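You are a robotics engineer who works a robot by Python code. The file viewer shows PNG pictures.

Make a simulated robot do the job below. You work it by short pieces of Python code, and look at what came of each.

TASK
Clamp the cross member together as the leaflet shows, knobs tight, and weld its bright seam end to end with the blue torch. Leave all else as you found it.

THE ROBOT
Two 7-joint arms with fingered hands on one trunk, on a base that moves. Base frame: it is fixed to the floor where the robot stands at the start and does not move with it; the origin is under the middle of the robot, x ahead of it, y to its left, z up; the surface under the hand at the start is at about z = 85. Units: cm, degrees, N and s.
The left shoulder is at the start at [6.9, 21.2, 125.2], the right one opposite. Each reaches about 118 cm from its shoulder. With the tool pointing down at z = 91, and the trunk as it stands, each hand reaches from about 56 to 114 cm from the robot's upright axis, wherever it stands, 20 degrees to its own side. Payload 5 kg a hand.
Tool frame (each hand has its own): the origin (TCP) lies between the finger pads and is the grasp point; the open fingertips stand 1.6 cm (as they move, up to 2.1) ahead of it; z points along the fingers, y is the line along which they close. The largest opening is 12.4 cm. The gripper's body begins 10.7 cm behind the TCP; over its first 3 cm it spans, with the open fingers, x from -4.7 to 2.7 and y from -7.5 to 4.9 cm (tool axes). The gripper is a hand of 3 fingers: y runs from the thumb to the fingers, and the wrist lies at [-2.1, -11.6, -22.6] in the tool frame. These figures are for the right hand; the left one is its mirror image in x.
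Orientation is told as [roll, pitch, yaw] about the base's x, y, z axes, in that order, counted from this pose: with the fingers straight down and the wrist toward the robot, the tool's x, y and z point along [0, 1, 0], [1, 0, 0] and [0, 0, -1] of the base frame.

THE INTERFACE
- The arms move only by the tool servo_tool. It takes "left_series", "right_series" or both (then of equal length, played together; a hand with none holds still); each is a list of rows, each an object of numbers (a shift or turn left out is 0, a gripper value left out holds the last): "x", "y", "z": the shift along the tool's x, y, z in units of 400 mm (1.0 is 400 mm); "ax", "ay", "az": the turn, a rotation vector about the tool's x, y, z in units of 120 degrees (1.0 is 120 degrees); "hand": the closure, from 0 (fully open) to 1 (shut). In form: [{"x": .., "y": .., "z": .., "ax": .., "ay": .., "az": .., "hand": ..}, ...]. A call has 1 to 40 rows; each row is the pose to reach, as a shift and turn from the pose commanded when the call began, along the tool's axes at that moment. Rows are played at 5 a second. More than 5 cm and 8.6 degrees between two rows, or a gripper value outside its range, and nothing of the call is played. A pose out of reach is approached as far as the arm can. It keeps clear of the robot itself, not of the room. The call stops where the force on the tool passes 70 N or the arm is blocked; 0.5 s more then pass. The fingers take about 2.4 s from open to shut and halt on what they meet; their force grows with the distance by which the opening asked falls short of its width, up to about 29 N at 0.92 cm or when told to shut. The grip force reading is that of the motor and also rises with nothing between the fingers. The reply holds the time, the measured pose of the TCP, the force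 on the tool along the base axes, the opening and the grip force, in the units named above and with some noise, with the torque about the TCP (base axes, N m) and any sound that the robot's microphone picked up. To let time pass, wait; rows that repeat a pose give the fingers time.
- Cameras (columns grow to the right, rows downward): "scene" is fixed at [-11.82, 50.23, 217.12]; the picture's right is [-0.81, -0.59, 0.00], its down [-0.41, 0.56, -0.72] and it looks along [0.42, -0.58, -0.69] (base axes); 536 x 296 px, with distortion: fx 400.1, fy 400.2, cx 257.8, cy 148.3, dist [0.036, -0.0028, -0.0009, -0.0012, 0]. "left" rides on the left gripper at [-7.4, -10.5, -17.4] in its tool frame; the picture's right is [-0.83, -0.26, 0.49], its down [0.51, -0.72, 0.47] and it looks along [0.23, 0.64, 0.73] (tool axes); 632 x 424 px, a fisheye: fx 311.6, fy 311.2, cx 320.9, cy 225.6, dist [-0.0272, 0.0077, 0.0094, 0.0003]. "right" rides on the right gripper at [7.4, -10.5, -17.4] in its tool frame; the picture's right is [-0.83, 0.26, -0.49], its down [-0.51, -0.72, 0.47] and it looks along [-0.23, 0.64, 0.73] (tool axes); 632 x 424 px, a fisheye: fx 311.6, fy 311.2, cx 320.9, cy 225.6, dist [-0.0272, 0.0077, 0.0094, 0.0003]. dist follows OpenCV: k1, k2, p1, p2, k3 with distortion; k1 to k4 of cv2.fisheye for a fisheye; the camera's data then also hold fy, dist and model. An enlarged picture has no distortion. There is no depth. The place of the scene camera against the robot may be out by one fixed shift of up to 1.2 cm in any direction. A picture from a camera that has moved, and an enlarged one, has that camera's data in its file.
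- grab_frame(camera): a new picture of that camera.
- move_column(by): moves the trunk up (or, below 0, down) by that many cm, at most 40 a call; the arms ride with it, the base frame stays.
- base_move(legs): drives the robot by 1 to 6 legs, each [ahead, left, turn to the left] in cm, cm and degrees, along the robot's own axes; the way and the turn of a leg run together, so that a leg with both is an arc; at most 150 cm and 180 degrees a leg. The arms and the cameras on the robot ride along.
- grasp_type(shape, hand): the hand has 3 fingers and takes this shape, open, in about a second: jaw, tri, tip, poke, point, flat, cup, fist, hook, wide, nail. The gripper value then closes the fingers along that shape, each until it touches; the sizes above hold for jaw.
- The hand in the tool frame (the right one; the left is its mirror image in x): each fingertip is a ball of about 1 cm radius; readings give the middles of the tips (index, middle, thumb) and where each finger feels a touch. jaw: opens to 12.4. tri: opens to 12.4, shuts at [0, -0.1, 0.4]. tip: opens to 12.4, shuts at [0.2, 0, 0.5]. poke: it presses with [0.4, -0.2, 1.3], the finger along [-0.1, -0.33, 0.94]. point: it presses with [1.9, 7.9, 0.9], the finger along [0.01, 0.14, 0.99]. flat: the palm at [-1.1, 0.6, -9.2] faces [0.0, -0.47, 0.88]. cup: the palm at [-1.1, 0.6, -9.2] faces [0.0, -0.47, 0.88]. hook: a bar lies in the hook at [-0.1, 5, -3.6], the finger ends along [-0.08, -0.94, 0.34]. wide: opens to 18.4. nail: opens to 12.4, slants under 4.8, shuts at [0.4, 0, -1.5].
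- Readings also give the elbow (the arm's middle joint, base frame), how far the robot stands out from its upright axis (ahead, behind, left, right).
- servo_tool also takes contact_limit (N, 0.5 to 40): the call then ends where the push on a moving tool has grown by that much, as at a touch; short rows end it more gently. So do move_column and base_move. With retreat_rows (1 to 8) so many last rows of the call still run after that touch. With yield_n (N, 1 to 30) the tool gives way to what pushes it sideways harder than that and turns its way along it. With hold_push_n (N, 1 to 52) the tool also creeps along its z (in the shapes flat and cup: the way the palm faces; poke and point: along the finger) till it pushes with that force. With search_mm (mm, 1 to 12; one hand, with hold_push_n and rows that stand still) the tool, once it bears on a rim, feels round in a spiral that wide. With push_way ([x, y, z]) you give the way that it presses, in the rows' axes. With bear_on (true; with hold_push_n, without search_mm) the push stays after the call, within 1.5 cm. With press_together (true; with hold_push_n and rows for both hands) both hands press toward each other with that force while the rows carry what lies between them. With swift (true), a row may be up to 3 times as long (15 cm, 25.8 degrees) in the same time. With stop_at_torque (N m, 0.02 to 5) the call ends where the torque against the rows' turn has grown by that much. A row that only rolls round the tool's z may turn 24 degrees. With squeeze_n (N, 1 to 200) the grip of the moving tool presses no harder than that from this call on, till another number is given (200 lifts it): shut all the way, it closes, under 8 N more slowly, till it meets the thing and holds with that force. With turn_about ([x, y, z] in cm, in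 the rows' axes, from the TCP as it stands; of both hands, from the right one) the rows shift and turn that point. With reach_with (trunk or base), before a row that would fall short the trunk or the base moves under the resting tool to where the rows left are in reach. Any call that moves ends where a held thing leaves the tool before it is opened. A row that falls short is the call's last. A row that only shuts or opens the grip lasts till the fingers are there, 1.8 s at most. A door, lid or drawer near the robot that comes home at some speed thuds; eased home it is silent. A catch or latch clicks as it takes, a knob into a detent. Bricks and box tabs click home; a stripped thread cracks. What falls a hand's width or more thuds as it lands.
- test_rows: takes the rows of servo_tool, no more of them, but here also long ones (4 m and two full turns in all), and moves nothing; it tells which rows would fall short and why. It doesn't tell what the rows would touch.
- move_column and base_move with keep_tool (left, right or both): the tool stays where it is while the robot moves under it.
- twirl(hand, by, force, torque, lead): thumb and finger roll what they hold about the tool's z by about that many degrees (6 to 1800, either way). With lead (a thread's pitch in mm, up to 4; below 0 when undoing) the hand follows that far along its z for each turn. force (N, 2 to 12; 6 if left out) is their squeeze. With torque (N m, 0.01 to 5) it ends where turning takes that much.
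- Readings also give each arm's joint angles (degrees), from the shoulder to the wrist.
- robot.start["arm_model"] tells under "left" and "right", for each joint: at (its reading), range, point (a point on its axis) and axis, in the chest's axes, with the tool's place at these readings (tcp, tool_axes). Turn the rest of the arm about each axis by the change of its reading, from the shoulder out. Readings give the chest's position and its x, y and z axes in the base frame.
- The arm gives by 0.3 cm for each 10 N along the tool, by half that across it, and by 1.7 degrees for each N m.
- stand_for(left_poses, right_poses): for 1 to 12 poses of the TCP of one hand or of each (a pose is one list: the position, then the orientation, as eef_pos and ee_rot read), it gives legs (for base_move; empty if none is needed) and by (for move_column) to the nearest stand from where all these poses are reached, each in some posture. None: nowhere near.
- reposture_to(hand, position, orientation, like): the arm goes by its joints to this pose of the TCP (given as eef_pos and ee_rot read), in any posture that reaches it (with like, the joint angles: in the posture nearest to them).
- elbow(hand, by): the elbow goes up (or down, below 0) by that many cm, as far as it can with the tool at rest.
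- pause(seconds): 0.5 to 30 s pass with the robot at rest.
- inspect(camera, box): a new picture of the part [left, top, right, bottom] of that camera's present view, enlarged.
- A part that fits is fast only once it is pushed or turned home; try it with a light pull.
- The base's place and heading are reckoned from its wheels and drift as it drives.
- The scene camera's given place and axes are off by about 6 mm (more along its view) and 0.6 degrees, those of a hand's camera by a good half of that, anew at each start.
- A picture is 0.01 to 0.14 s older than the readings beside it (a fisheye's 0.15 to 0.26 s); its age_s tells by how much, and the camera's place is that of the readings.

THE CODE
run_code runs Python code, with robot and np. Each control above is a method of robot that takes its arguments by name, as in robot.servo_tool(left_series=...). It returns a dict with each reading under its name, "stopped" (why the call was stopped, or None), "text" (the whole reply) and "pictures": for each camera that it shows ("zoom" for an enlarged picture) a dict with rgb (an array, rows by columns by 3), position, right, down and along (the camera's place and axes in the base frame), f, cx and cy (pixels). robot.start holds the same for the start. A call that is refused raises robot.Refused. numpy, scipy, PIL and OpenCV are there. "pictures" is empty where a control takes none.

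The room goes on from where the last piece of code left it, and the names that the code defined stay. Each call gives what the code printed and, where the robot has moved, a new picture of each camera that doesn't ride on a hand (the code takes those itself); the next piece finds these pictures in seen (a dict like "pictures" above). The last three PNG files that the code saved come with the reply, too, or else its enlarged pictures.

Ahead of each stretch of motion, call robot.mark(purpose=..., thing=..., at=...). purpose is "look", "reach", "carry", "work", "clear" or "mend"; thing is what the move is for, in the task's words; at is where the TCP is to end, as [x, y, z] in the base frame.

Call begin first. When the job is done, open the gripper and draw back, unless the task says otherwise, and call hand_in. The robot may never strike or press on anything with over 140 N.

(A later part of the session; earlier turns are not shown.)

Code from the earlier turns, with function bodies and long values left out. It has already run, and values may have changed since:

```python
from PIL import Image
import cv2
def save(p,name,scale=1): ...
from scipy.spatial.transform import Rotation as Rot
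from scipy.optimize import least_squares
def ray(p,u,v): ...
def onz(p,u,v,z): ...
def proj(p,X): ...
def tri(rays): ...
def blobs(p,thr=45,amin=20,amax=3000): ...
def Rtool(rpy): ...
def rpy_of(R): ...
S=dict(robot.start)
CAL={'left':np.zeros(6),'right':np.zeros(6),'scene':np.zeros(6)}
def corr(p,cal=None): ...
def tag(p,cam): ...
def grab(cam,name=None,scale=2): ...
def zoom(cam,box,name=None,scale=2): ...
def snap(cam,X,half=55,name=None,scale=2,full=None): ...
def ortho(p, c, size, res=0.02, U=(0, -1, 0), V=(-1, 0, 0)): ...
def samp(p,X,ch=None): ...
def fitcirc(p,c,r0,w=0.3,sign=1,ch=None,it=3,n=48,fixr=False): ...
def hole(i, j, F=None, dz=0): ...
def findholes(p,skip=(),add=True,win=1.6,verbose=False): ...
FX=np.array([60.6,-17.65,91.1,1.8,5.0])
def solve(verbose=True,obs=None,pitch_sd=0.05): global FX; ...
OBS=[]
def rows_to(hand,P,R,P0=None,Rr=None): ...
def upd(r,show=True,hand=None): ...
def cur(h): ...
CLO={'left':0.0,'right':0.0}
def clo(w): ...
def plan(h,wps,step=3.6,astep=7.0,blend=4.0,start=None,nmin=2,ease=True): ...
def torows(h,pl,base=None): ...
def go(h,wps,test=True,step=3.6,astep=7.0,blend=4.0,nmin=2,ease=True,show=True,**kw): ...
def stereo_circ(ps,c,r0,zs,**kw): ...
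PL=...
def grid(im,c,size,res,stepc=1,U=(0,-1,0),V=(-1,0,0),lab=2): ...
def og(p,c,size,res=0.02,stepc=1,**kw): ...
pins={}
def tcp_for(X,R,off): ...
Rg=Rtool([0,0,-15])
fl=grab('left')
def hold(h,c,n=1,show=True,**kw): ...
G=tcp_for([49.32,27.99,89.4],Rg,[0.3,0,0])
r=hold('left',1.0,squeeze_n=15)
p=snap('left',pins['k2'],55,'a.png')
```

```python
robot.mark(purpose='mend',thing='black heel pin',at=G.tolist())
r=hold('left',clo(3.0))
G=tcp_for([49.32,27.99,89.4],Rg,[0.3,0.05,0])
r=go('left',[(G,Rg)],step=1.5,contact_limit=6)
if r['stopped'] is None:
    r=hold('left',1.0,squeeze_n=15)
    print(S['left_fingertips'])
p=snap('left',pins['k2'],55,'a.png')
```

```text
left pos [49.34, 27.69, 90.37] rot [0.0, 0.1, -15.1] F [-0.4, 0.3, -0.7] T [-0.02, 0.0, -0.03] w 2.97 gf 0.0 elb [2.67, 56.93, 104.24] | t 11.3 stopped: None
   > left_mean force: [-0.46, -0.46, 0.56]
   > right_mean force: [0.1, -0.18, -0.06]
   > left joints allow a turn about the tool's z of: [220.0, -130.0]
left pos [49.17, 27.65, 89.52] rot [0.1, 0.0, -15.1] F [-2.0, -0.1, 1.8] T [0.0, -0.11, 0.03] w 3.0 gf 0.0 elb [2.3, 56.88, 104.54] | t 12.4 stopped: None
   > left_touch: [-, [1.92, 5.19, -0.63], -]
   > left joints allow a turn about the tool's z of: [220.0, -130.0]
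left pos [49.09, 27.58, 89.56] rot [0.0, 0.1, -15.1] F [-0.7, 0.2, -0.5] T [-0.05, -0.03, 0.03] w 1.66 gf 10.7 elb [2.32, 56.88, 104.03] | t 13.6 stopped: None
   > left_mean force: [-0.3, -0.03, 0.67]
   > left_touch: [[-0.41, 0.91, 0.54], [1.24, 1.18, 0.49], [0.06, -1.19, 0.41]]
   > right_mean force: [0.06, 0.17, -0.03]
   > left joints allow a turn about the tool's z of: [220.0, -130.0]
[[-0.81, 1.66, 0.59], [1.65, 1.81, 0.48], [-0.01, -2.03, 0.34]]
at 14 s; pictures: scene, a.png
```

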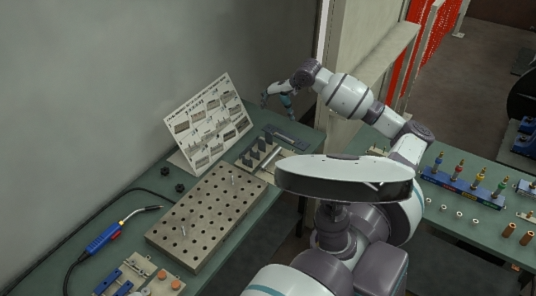

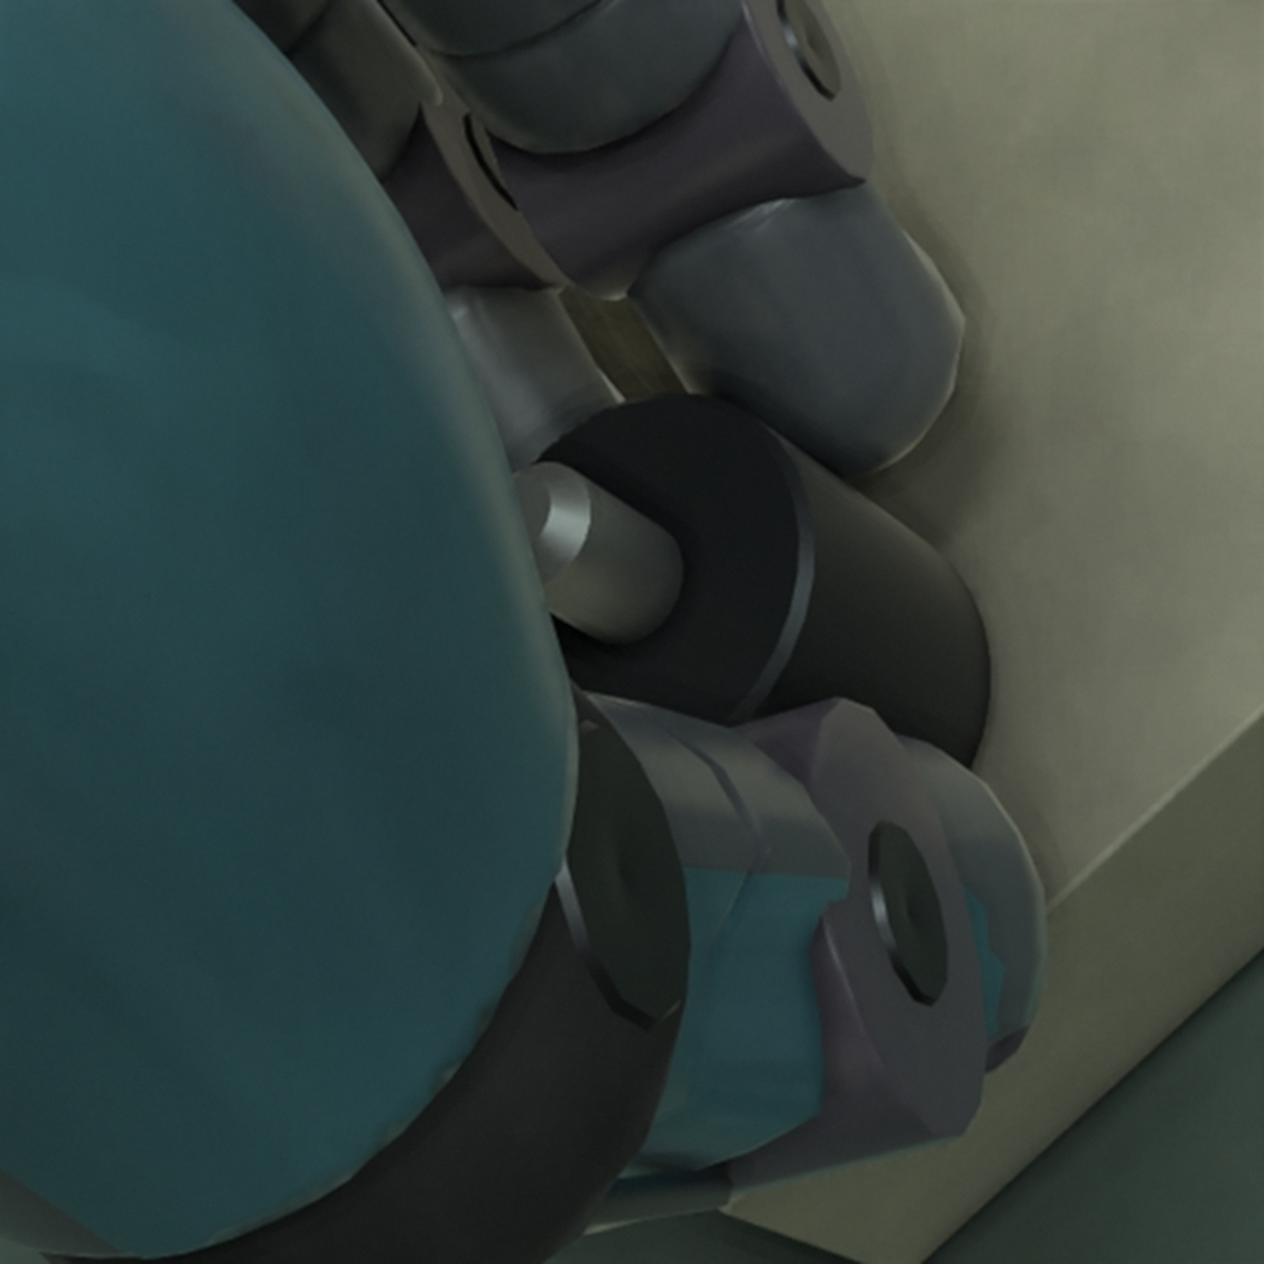

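```python
P,R=cur('left'); off=R.T@(np.array([49.32,27.99,90.0])-P); print('pin top in tool',off)
H=hole(0,4); T=tcp_for(H+[0,0,2.55],Rg,off)
robot.mark(purpose='carry',thing='black heel pin',at=T.tolist())
r=go('left',[(P+[0,0,3.2],Rg),(P+[0.5,-1,8.5],Rg),(T+[0,0,6.5],Rg),(T+[0,0,3.4],Rg)],blend=3)
fl=grab('left'); P,R=cur('left')
p=snap('left',P+R@(off+[0,0,3]),60,'a.png',full=fl)
for (i,j) in [(0,3),(0,1)]:
    q=snap('left',hole(i,j),75,full=fl); print('left',len(findholes(q)))
print(fitcirc(p,P+R@off,1.28,0.15,sign=0),P+R@off,H)
```

```text
pin top in tool [ 0.46  0.11 -0.44]
left pos [60.47, 1.73, 95.16] rot [0.0, 0.2, -15.1] F [0.2, -0.2, -1.2] T [0.01, 0.03, -0.01] w 1.52 gf 14.3 elb [24.62, 36.97, 97.29] | t 16.6 stopped: None
   > left_touch: [[-0.45, 1.01, 0.51], [1.15, 1.19, 0.43], [0.11, -1.14, 0.33]]
   > left joints allow a turn about the tool's z of: [230.0, -90.0]
left 4
left 10
(array([60.77,  2.06, 95.6 ]), np.float64(1.2172163027406313), np.float64(0.042227129329090785)) [60.7   2.14 95.6 ] [60.57  2.26 89.74]
at 17 s; pictures: scene, a.png
```

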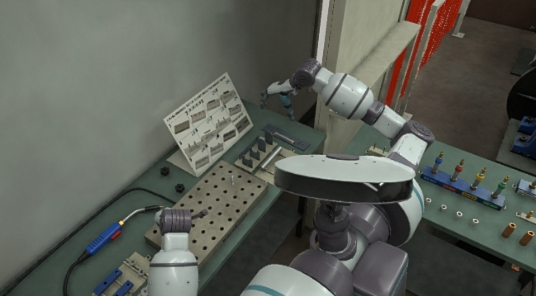

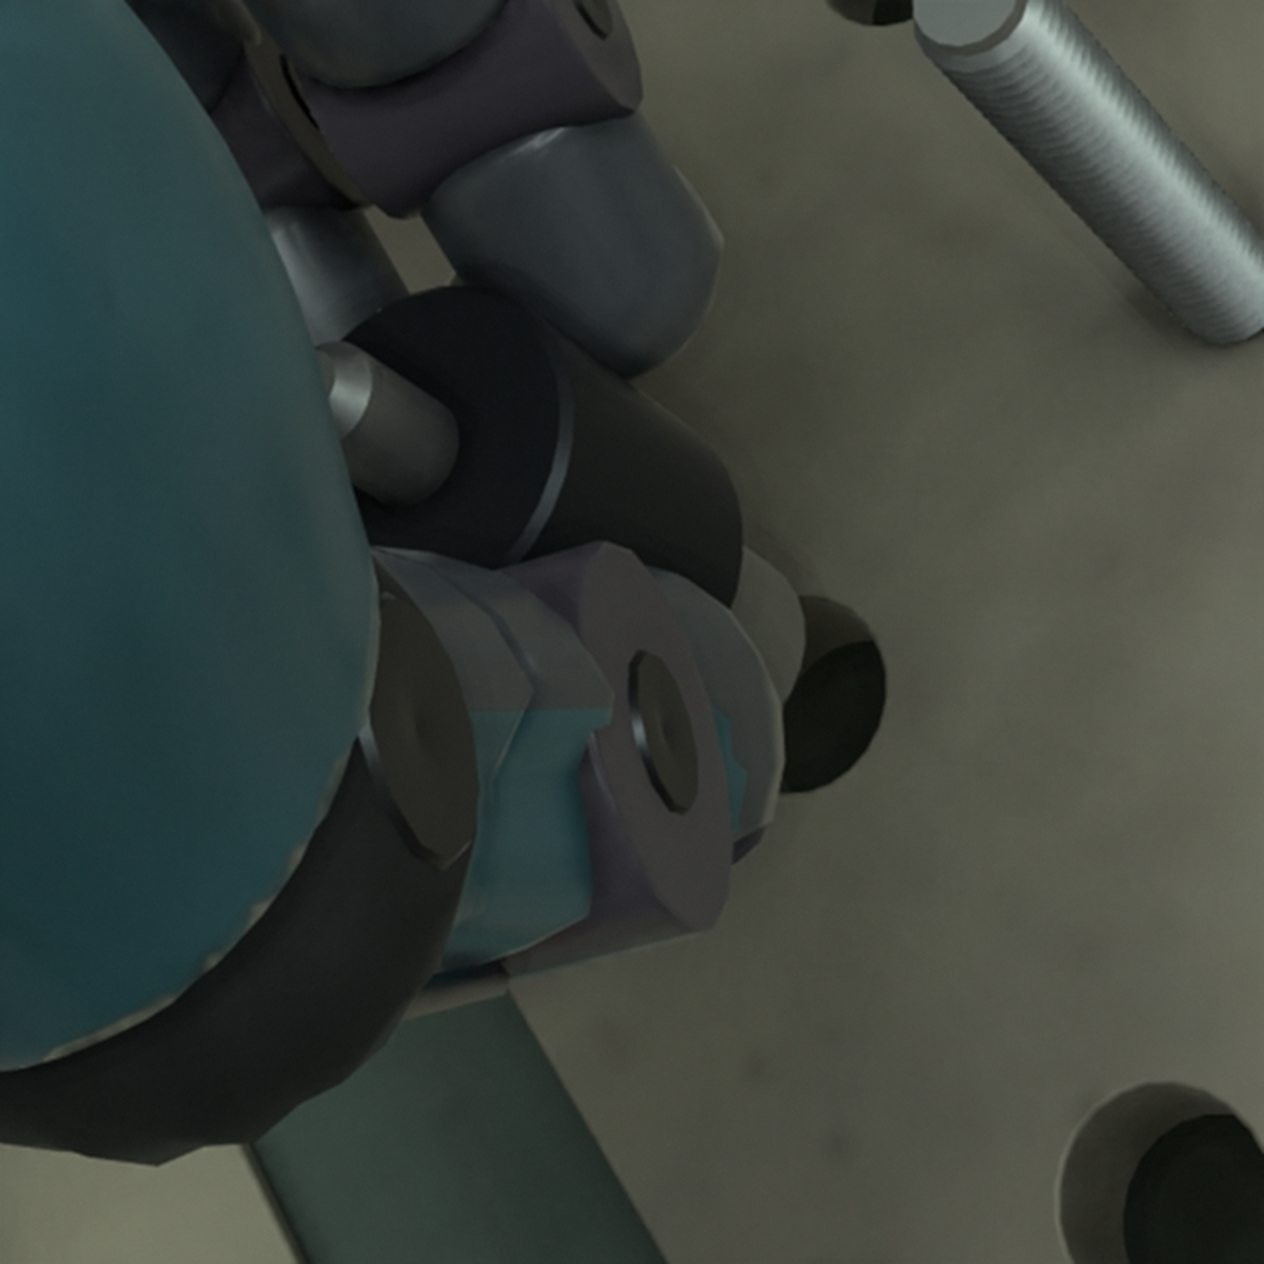

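```python
def circ(c,r,R=np.eye(3),n=48):
    th=np.linspace(0,2*np.pi,n+1); return np.array(c,float)+r*(np.cos(th)[:,None]*R[:,0]+np.sin(th)[:,None]*R[:,1])
def overlay(p,curves,name=None,scale=2,crop=None):
    p=corr(p); im=np.array(Image.fromarray(p['rgb']).resize((int(p['rgb'].shape[1]*scale),int(p['rgb'].shape[0]*scale)),Image.BICUBIC))
    cols=[(255,0,0),(0,255,0),(0,160,255),(255,255,0),(255,0,255)]
    for k,c in enumerate(curves):
        uv=(proj(p,c)+0.5)*scale-0.5
        if len(uv)==1: cv2.drawMarker(im,tuple(np.round(uv[0]).astype(int)),cols[k%5],cv2.MARKER_CROSS,14,1)
        else: cv2.polylines(im,[np.round(uv*16).astype(np.int32)],False,cols[k%5],1,cv2.LINE_AA,4)
    if crop: im=im[crop[1]:crop[3],crop[0]:crop[2]]
    if name: Image.fromarray(im).save(name)
    return im
solve(False)
H=hole(0,4); top=P+R@off
cs=[circ(H,0.8),circ(top,1.3),circ(top-[0,0,2.55],1.3),circ(top-[0,0,4.55],0.75)]
overlay(p,cs,'a.png')
q=snap('right',H+[0,0,3],20); overlay(q,cs,'b.png')
print(FX,H)
```

```text
[ 60.73 -17.92  89.69   1.46   5.01] [60.21  2.13 89.69]
at 17 s; pictures: a.png, b.png
```

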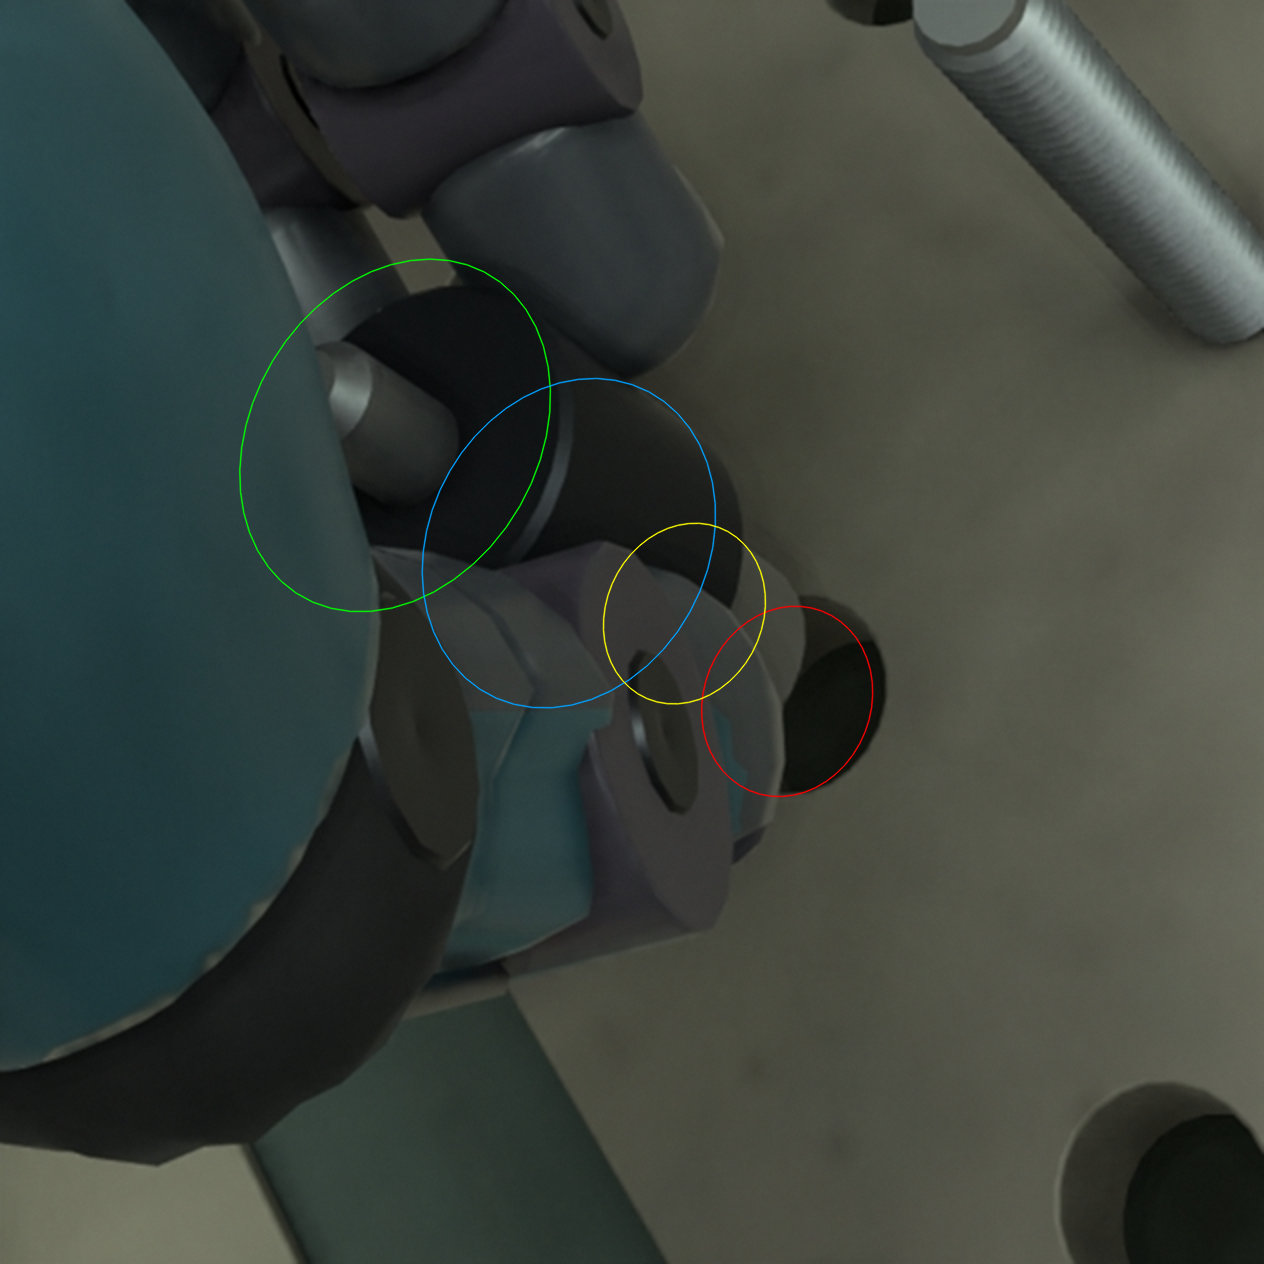

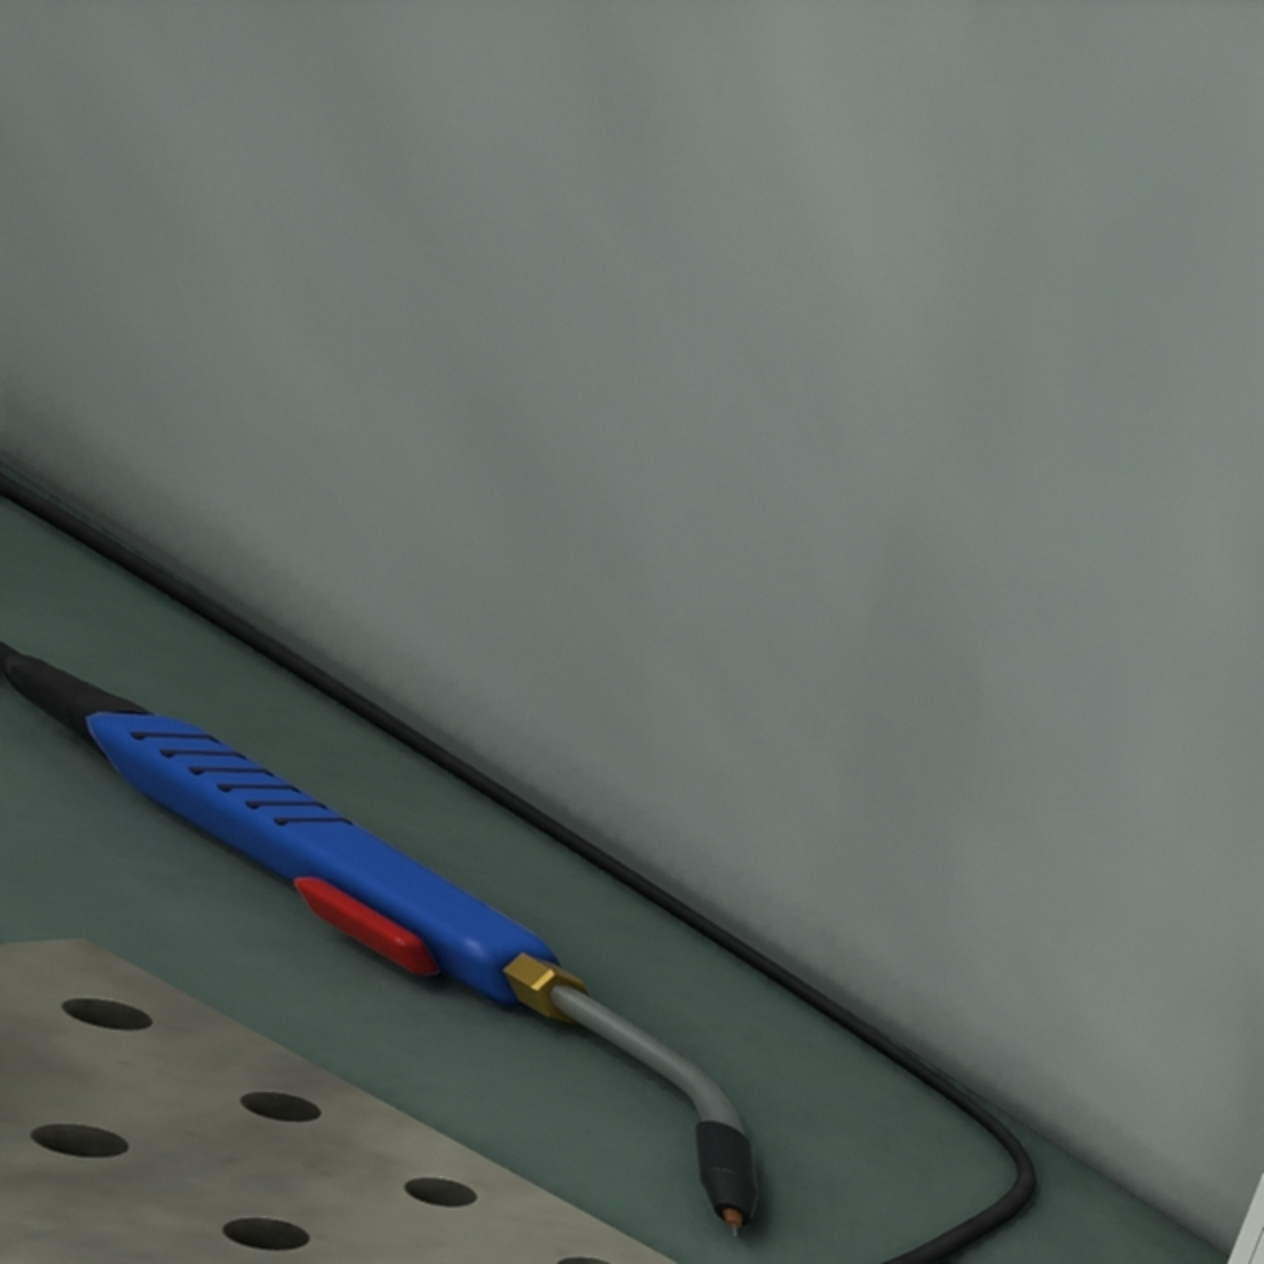

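```python
PRI={'left':(np.array([-0.03,0.2,0.19,0,0,0]),np.array([.06,.06,.12,.3,.3,.3])),'right':(np.zeros(6),np.array([.25,.25,.25,.3,.3,.3]))}
STSD=np.array([.06,.06,.06,.1,.1,.1]); STA={}
def solve(verbose=True,obs=None,pitch_sd=0.002):
    global FX
    obs=OBS if obs is None else obs
    groups={}
    for p,ij,uv in obs:
        g=groups.setdefault((p['cam'],tuple(p['raw'][0]),tuple(p['raw'][3]),p['cx']),[p,[],[],[]]); g[1].append(ij); g[2].append(uv); g[3].append(np.linalg.norm(hole(*ij)-p['raw'][0]))
    stations=list(dict.fromkeys((g[0]['cam'],tuple(g[0]['raw'][0])) for g in groups.values() if g[0]['cam']!='scene'))
    def unpack(x): return x[:5],{'left':x[5:11],'right':x[11:17],'scene':x[17:23]},x[23:].reshape(-1,6)
    def res(x,detail=False):
        F,cal,st=unpack(x); r=[]; a=np.radians(F[3])
        for p,ijs,uvs,d in groups.values():
            c=dict(cal)
            if p['cam']!='scene': c[p['cam']]=cal[p['cam']]+st[stations.index((p['cam'],tuple(p['raw'][0])))]
            q=corr(p,c); I=np.array(ijs,float); X=np.stack([F[0]+F[4]*(I[:,0]*np.cos(a)-I[:,1]*np.sin(a)),F[1]+F[4]*(I[:,0]*np.sin(a)+I[:,1]*np.cos(a)),F[2]+0*I[:,0]],1)
            e=(proj(q,X)-np.array(uvs))*np.array(d)[:,None]/q['f']
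            r.append(np.arcsinh(e.ravel()/0.04)*2)
            if detail: print(p['cam'][0],len(ijs),np.abs(e).mean().round(3),end='; ')
        for k in ('left','right'): r.append((cal[k]-PRI[k][0])/PRI[k][1])
        r.append(cal['scene']/[.9,.9,.9,.5,.5,.5]); r.append([(F[4]-5)/pitch_sd]); r.append((st/STSD).ravel())
        return np.concatenate(r)
    s=least_squares(res,np.r_[FX,CAL['left'],CAL['right'],CAL['scene'],np.zeros(6*len(stations))])
    F,cal,st=unpack(s.x); FX=F.copy(); CAL.update(cal)
    sd=np.sqrt(np.diag(np.linalg.inv(s.jac.T@s.jac)))
    if verbose:
        print('FX',FX.round(3).tolist(),sd[:5]); print(CAL); print(sd[5:11],sd[11:17])
        for k,d in zip(stations,st): print(k[0],np.array(k[1]),d)
solve()
print([grab('left')['raw'][0] for _ in range(2)],p['raw'][0])
```

```text
FX [61.062, -17.759, 89.74, 1.483, 5.001] [0.07 0.06 0.11 0.07 0.  ]
{'left': array([-0.03,  0.2 ,  0.21, -0.23, -0.12, -0.39]), 'right': array([ 0.1 , -0.15, -0.1 , -0.31,  0.13, -0.01]), 'scene': array([ 0.1 , -0.95, -0.05,  0.58, -0.02, -0.09])}
[0.06 0.06 0.11 0.05 0.05 0.08] [0.08 0.1  0.12 0.07 0.08 0.1 ]
right [ 47.9  -53.75 118.59] [ 0.01  0.1  -0.01 -0.09 -0.08  0.05]
left [ 73.75 -10.25 118.67] [-0.06  0.1   0.05 -0.07 -0.03 -0.06]
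right [ 48.07 -53.69 128.39] [-0.01 -0.1  -0.    0.06  0.1  -0.06]
left [ 73.92 -10.31 128.28] [ 0.02 -0.11  0.06  0.11 -0.02  0.01]
left [ 40.98  19.6  118.29] [-0.02 -0.01 -0.05 -0.12 -0.01  0.02]
left [ 37.26  23.41 109.6 ] [-0.05  0.03 -0.02  0.02 -0.04 -0.04]
left [ 48.43  -2.59 112.62] [ 0.11 -0.02 -0.03  0.04  0.09  0.01]
[array([ 48.43,  -2.59, 112.62]), array([ 48.43,  -2.59, 112.62])] [ 48.43  -2.59 112.62]
at 17 s; pictures: none, as the robot has not moved
```

```python
def corr(p,cal=None):
    c=(cal or CAL)[p['cam']]
    if cal is None: c=c+STA.get((p['cam'],tuple(p['raw'][0])),0)
    q=dict(p); R=p['Rt']
    D=R@Rot.from_rotvec(np.radians(c[3:])).as_matrix()@R.T
    q['position']=p['raw'][0]+R@c[:3]
    M=np.stack(p['raw'][1:],1); U,_,Vt=np.linalg.svd(M); M=D@(U@Vt)
    q['right'],q['down'],q['along']=M.T
    return q
def localize(cam,targets=None,half=70,add=True,verbose=True):
    f=grab(cam); key=(cam,tuple(f['raw'][0])); STA.pop(key,None); f=corr(f)
    if targets is None:
        targets=[]
        for (u,v) in ([(500,110),(520,260),(400,130),(480,370),(380,370)] if cam=='left' else [(132,110),(112,260),(232,130),(152,370),(252,370)]):
            o,d=ray(f,u,v)
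            if d[2]<-0.1:
                X=onz(f,u,v,FX[2])
                if abs(X[0]-FX[0])<17 and abs(X[1]-FX[1])<28: targets.append(X)
    ob=[]
    for X in targets: ob+=findholes(snap(cam,X,half,full=f),add=add,win=0.7)
    if len(ob)<4: print('too few holes',len(ob)); return None
    def res(x):
        c=dict(CAL); c[cam]=CAL[cam]+x; r=[]
        for p,ij,uv in ob:
            q=corr(p,c); X=hole(*ij); r.append((proj(q,X)[0]-uv)*np.linalg.norm(X-p['raw'][0])/q['f'])
        r=np.concatenate(r); res.e=np.median(np.abs(r))
        return np.r_[np.arcsinh(r/0.03)*2,x/STSD/1.3]
    s=least_squares(res,np.zeros(6)); res(s.x); STA[key]=s.x
    if verbose: print('localized',cam,len(ob),'holes; dev',s.x,'err',round(res.e,3))
    return s.x
MOUNT={'left':np.array([-7.4,-10.5,-17.4]),'right':np.array([7.4,-10.5,-17.4])}
def truepose(h):
    f=grab(h); P,R=cur(h); d=STA.get((h,tuple(f['raw'][0])),np.zeros(6))
    m=R.T@(f['raw'][0]-P)+CAL[h][:3]
    R2=R@Rot.from_rotvec(np.radians(d[3:])).as_matrix()
    return f['position']-R2@m,R2
localize('left'); Pt,Rt=truepose('left'); print(Pt,cur('left')[0])
H=hole(0,4); top=Pt+Rt@off
cs=[circ(H,0.8),circ(top,1.3),circ(top-[0,0,2.55],1.3),circ(top-[0,0,4.55],0.75)]
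overlay(p,cs,'a.png'); print(top,H)
```

```text
localized left 34 holes; dev [ 0.11  0.01 -0.05  0.1   0.09  0.03] err 0.002
[60.49  1.87 95.2 ] [60.47  1.73 95.16]
[60.72  2.27 95.64] [60.54  2.24 89.74]
at 17 s; pictures: a.png
```

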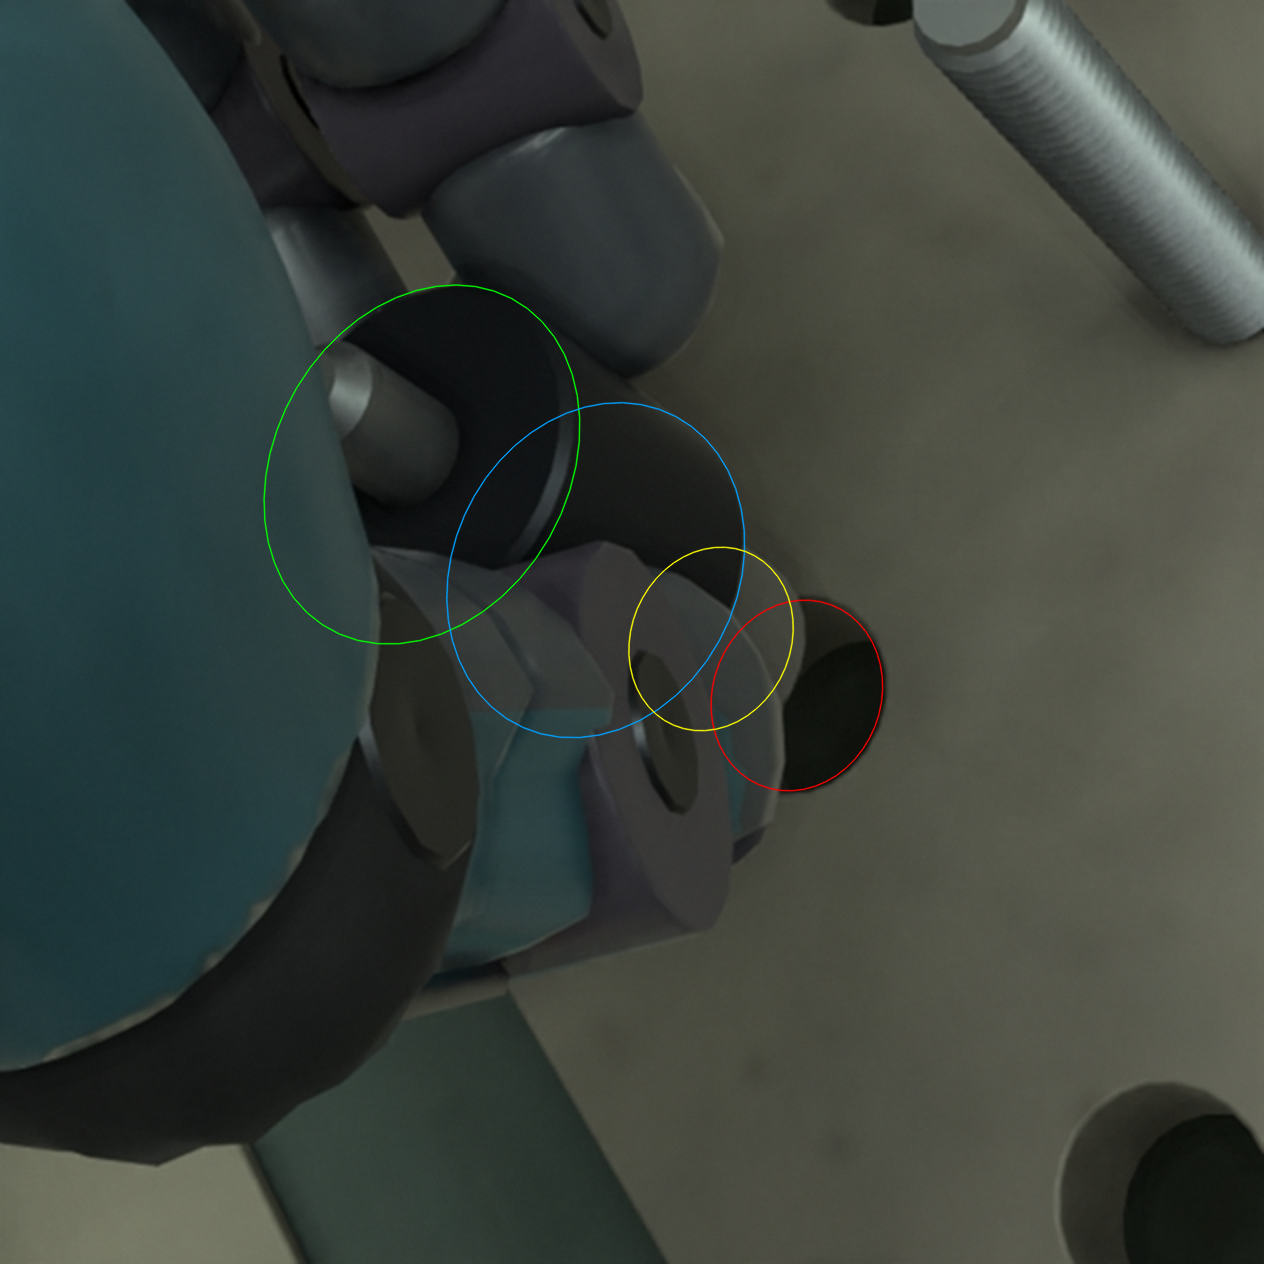

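```python
P,R=cur('left'); d=H+[0,0,2.55]-top
r=go('left',[(P+[d[0],d[1],-0.6],R),(P+d-[0,0,0.25],R)],step=0.8,blend=0.3,contact_limit=8)
print(cur('left')[0]-P,d)
p=snap('left',H+[0,0,1.5],60,'a.png')
```

```text
left pos [60.31, 1.88, 91.89] rot [0.1, -0.1, -15.1] F [1.8, -0.1, 5.2] T [0.02, -0.07, 0.0] w 1.53 gf 14.3 elb [22.81, 37.77, 95.97] | t 18.5 stopped: None
   > left_touch: [[-0.36, 1.04, 0.48], [1.14, 1.11, 0.47], [0.14, -1.15, 0.25]]
   > left joints allow a turn about the tool's z of: [230.0, -90.0]
[-0.16  0.15 -3.27] [-0.17 -0.04 -3.35]
at 19 s; pictures: scene, a.png
```

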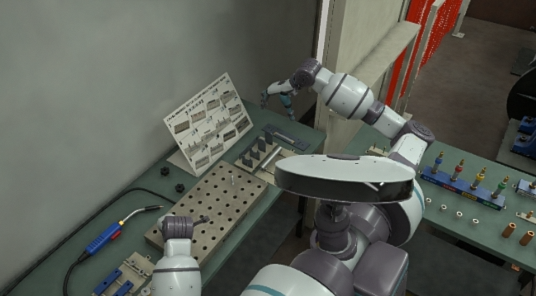

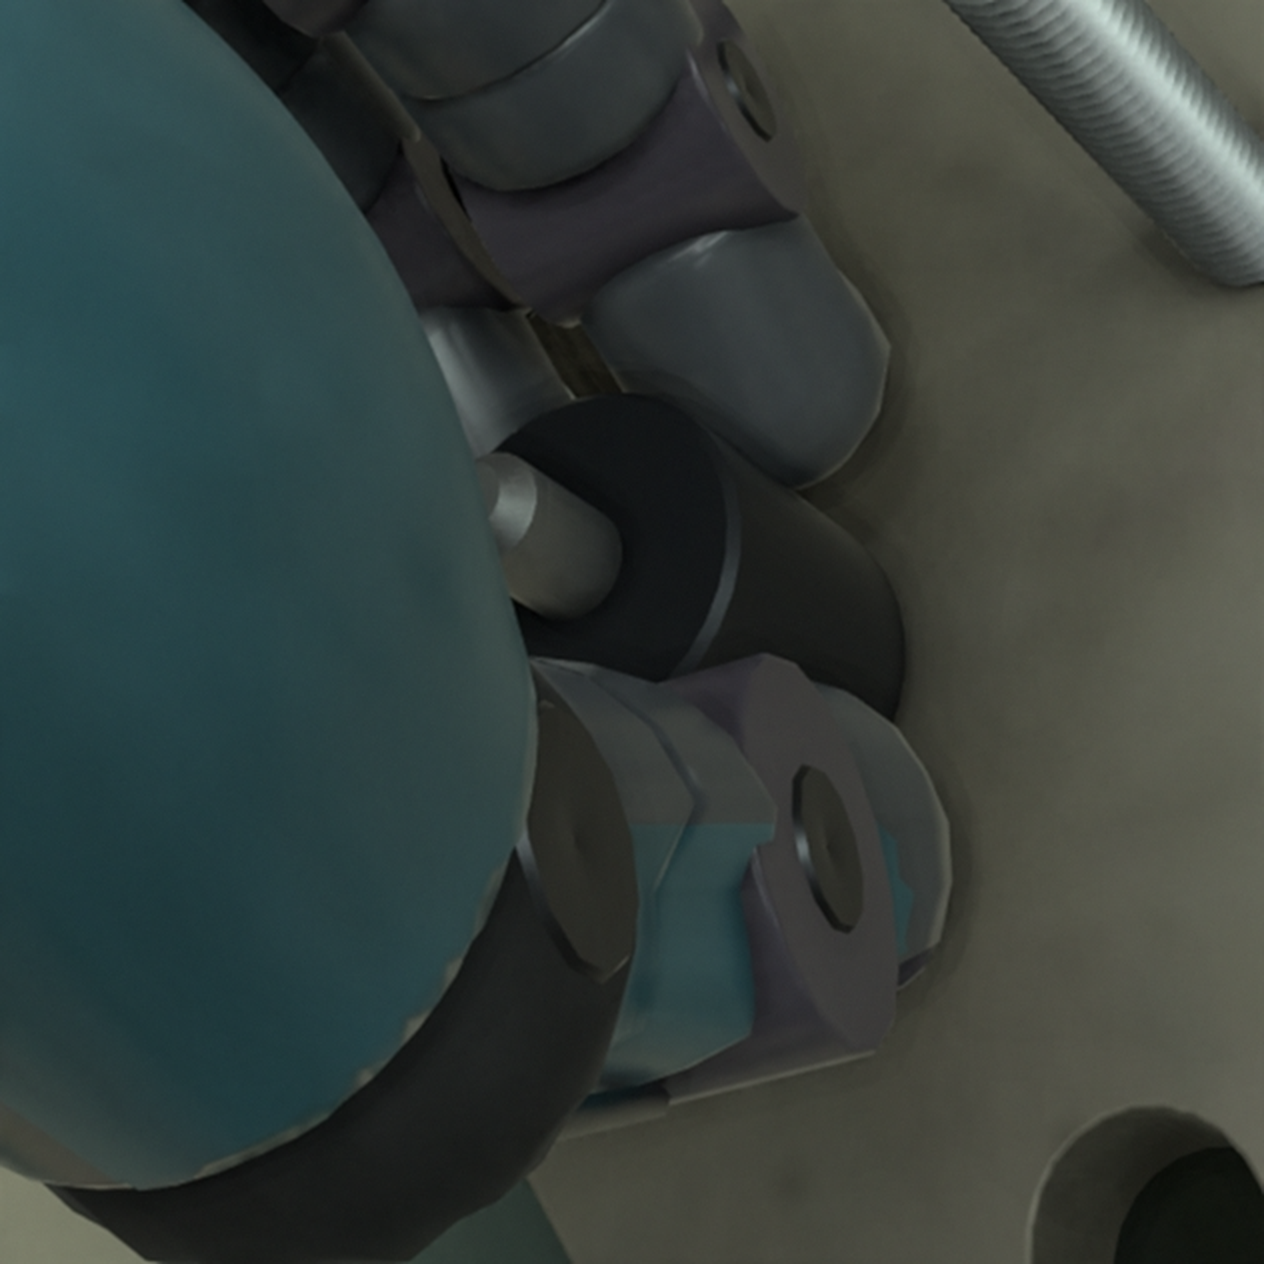

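```python
def meas(h): return np.array(S[h+'_eef_pos'],float),Rtool(S[h+'_ee_rot'])
EST={'left':(P+d-[0,0,0.2],Rg.copy()),'right':(np.array([58.55,-61.15,111.2]),Rtool([0,0,0]))}
def cur(h): return EST[h][0].copy(),EST[h][1].copy()
def fuse(h,Pm,Rm,g):
    P,R=EST[h]; EST[h]=(P+g*(Pm-P),R@Rot.from_rotvec(g*Rot.from_matrix(R.T@Rm).as_rotvec()).as_matrix())
EST['left']=(np.array([60.31,1.84,91.7]),Rg.copy())
def after(h,r,target):
    Pm,Rm=meas(h); F=np.array(r.get(h+'_mean force',S[h+'_wrist_force']))
    if r['stopped'] is None and target is not None:
        EST[h]=target
        if np.linalg.norm(Pm-target[0])>0.6: print('!! off target',Pm-target[0])
        if np.linalg.norm(F)<3.5: fuse(h,Pm,Rm,0.3)
    else: EST[h]=(Pm,Rm)
def go(h,wps,test=True,step=3.6,astep=7.0,blend=4.0,nmin=2,ease=True,show=True,pre=None,post=None,**kw):
    P0,Ra=cur(h); rowsp=[]
    for c in (pre or []): rowsp.append((P0,Ra,c))
    c0=CLO[h]
    if pre: CLO[h]=pre[-1]
    pl=rowsp+plan(h,wps,step,astep,blend,nmin=nmin,ease=ease); CLO[h]=c0
    for c in (post or []): pl.append((pl[-1][0],pl[-1][1],c))
    assert len(pl)<=40,len(pl)
    rows=torows(h,pl)
    if test:
        t=robot.test_rows(**{h+'_series':rows})['text']
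        if 'every row is in reach' not in t: raise Exception(t)
    r=robot.servo_tool(**{h+'_series':rows},**kw); CLO[h]=pl[-1][2]
    upd(r,show,h); after(h,r,pl[-1][:2]); return r
def truepose(h,g=0.8):
    f=grab(h); P,R=meas(h); d=STA.get((h,tuple(f['raw'][0])),np.zeros(6))
    m=R.T@(f['raw'][0]-P)+CAL[h][:3]
    R2=R@Rot.from_rotvec(np.radians(d[3:])).as_matrix(); P2=f['position']-R2@m
    return P2,R2
def assume(h):
    "camera pose from the fused estimate rather than from one noisy reading"
    f=grab(h); key=(h,tuple(f['raw'][0])); P,R=meas(h); Pe,Re=cur(h)
    m=R.T@(f['raw'][0]-P)+CAL[h][:3]
    STA[key]=np.r_[R.T@(Pe+Re@m-(P+R@m)),np.degrees(Rot.from_matrix(R.T@Re).as_rotvec())]
def upd(r,show=True,hand=None):
    for k in list(S):
        if k.endswith('touch') or k.endswith('mean force'): S.pop(k)
    for k,v in r.items():
        if k not in('pictures','text'): S[k]=v
    if show:
        for h in ([hand] if hand else ['left','right']):
            print(h,'pos',S[h+'_eef_pos'],'rot',S[h+'_ee_rot'],'F',S.get(h+'_mean force',S[h+'_wrist_force']),'T',S[h+'_ft_torque'],'w',S[h+'_gripper_width'],'gf',S[h+'_grasp_force'],'elb',S[h+'_elbow'],'| t',S['clock'])
        known=('clock','left_','right_','trunk travel','robot x','stands out','chest ','left joints allow','right joints allow')
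        for l in r['text'].split('\n'):
            if not l.startswith(known) or 'touch' in l: print('   >',l)
    return r
Rp=Rtool([0,0,-30]); Rf=Rtool([0,0,-15])
P,R=cur('left'); G=tcp_for([*pins['k1'][:2],89.45],Rp,[0.45,0.08,0])
robot.mark(purpose='reach',thing='black heel pin',at=G.tolist())
r=go('left',[(P+[0,0,5.5],Rg),(G+[0,0,8],Rp,clo(3.6)),(G+[0,0,3.2],Rp)],pre=[clo(3.4)],blend=3)
assume('left'); p=snap('left',pins['k1'],50,'a.png')
print(fitcirc(p,[*pins['k1'][:2],90.0],1.29,0.2,sign=0))
```

```text
left pos [55.51, 27.85, 92.45] rot [0.2, -0.2, -30.0] F [0.0, -0.5, 0.3] T [0.01, 0.01, 0.02] w 3.62 gf 0.0 elb [9.17, 57.86, 105.6] | t 23.8
(array([55.76, 28.12, 90.  ]), np.float64(1.2859911671746793), np.float64(0.04451756223698522))
at 24 s; pictures: scene, a.png
```

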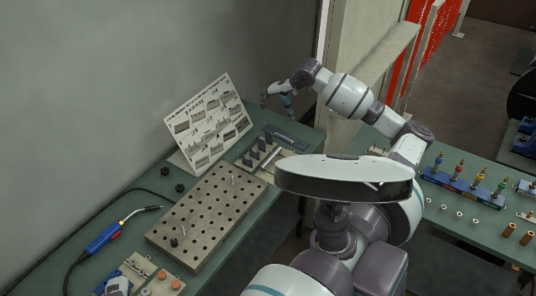

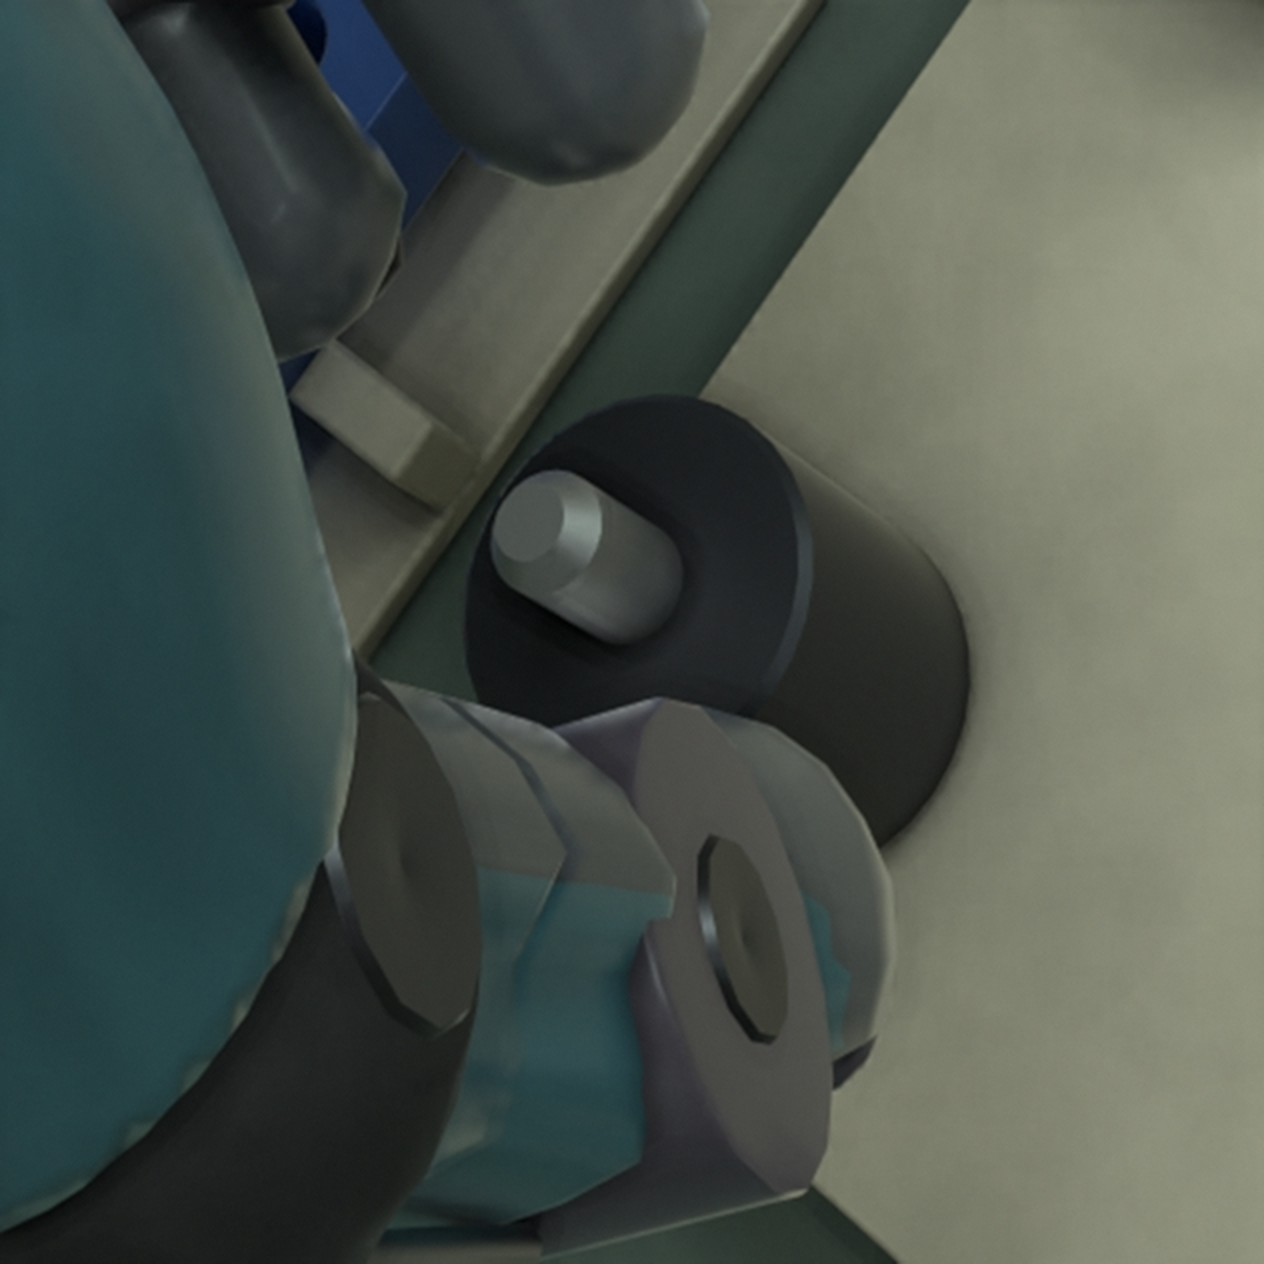

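```python
def grip_pin(n,ztop,zg,Rp=Rp):
    global off
    G=tcp_for([*pins[n][:2],zg],Rp,[0.45,0.08,0])
    r=go('left',[(G,Rp)],step=1.5,contact_limit=7)
    if r['stopped']: raise Exception('stopped')
    r=hold('left',1.0,squeeze_n=15)
    P,R=cur('left'); off=R.T@(np.array([*pins[n][:2],ztop])-P)
def carry_pin(j,hb,thing,Rf=Rf,ztr=101.5):
    P,R=cur('left'); H=hole(0,j); T=tcp_for(H+[0,0,hb],Rf,off)
    robot.mark(purpose='carry',thing=thing,at=T.tolist())
    a=P+[0,0,3.2]; b=np.array([P[0]+1,P[1]-2.5,97.5]); c=np.array([T[0]-1.5,min(1.0,T[1]+12) if j<3 else T[1],ztr]); e=np.array([T[0],T[1],ztr-1.5])
    r=go('left',[(a,R),(b,R),(c,Rf),(e,Rf),(T+[0,0,3.3],Rf)],blend=3)
    return look_pin(j,hb)
def look_pin(j,hb,rad=None):
    global top,p
    rad=rad or (1.3 if hb>2.2 else 1.5)
    localize('left'); Pt,Rt=truepose('left'); H=hole(0,j); top=Pt+Rt@off
    p=snap('left',top-[0,0,2.5],60)
    cs=[circ(H,0.8),circ(top,rad),circ(top-[0,0,hb],rad),circ(top-[0,0,hb+2.2],0.75)]
    overlay(p,cs,'a.png'); print('true-est',Pt-cur('left')[0],'top',top,'hole',H,'d',H+[0,0,hb]-top)
    EST['left']=(Pt,cur('left')[1])
pins['k1']=np.array([55.78,28.14,90])
grip_pin('k1',90.0,89.45); carry_pin(-4,2.55,'black heel pin')
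```

```text
left pos [55.48, 27.81, 89.22] rot [0.2, -0.2, -30.0] F [-0.3, -0.1, 0.5] T [0.0, 0.02, -0.06] w 3.62 gf 0.1 elb [8.37, 57.06, 104.98] | t 25.5
left pos [55.49, 27.77, 89.23] rot [0.2, -0.2, -30.0] F [0.11, -0.27, 0.11] T [-0.03, 0.01, 0.05] w 2.12 gf 7.2 elb [8.37, 57.06, 104.98] | t 26.8
   > left_touch: [[-0.32, 0.96, 0.47], -, [0.31, -1.35, 0.34]]
left pos [61.15, -37.99, 94.78] rot [0.0, 0.0, -15.1] F [0.0, 0.7, -1.1] T [-0.03, -0.01, 0.01] w 1.51 gf 15.1 elb [44.73, 11.03, 117.41] | t 32.2
   > left_touch: [[-0.17, 0.72, 0.41], [1.29, 1.21, 0.36], [0.36, -1.09, 0.3]]
localized left 4 holes; dev [-0.09  0.18  0.02 -0.19 -0.1   0.04] err 0.002
true-est [ 0.04 -0.07 -0.14] top [ 61.55 -37.77  95.39] hole [ 61.58 -37.76  89.74] d [ 0.03  0.02 -3.1 ]
at 32 s; pictures: scene, a.png
```

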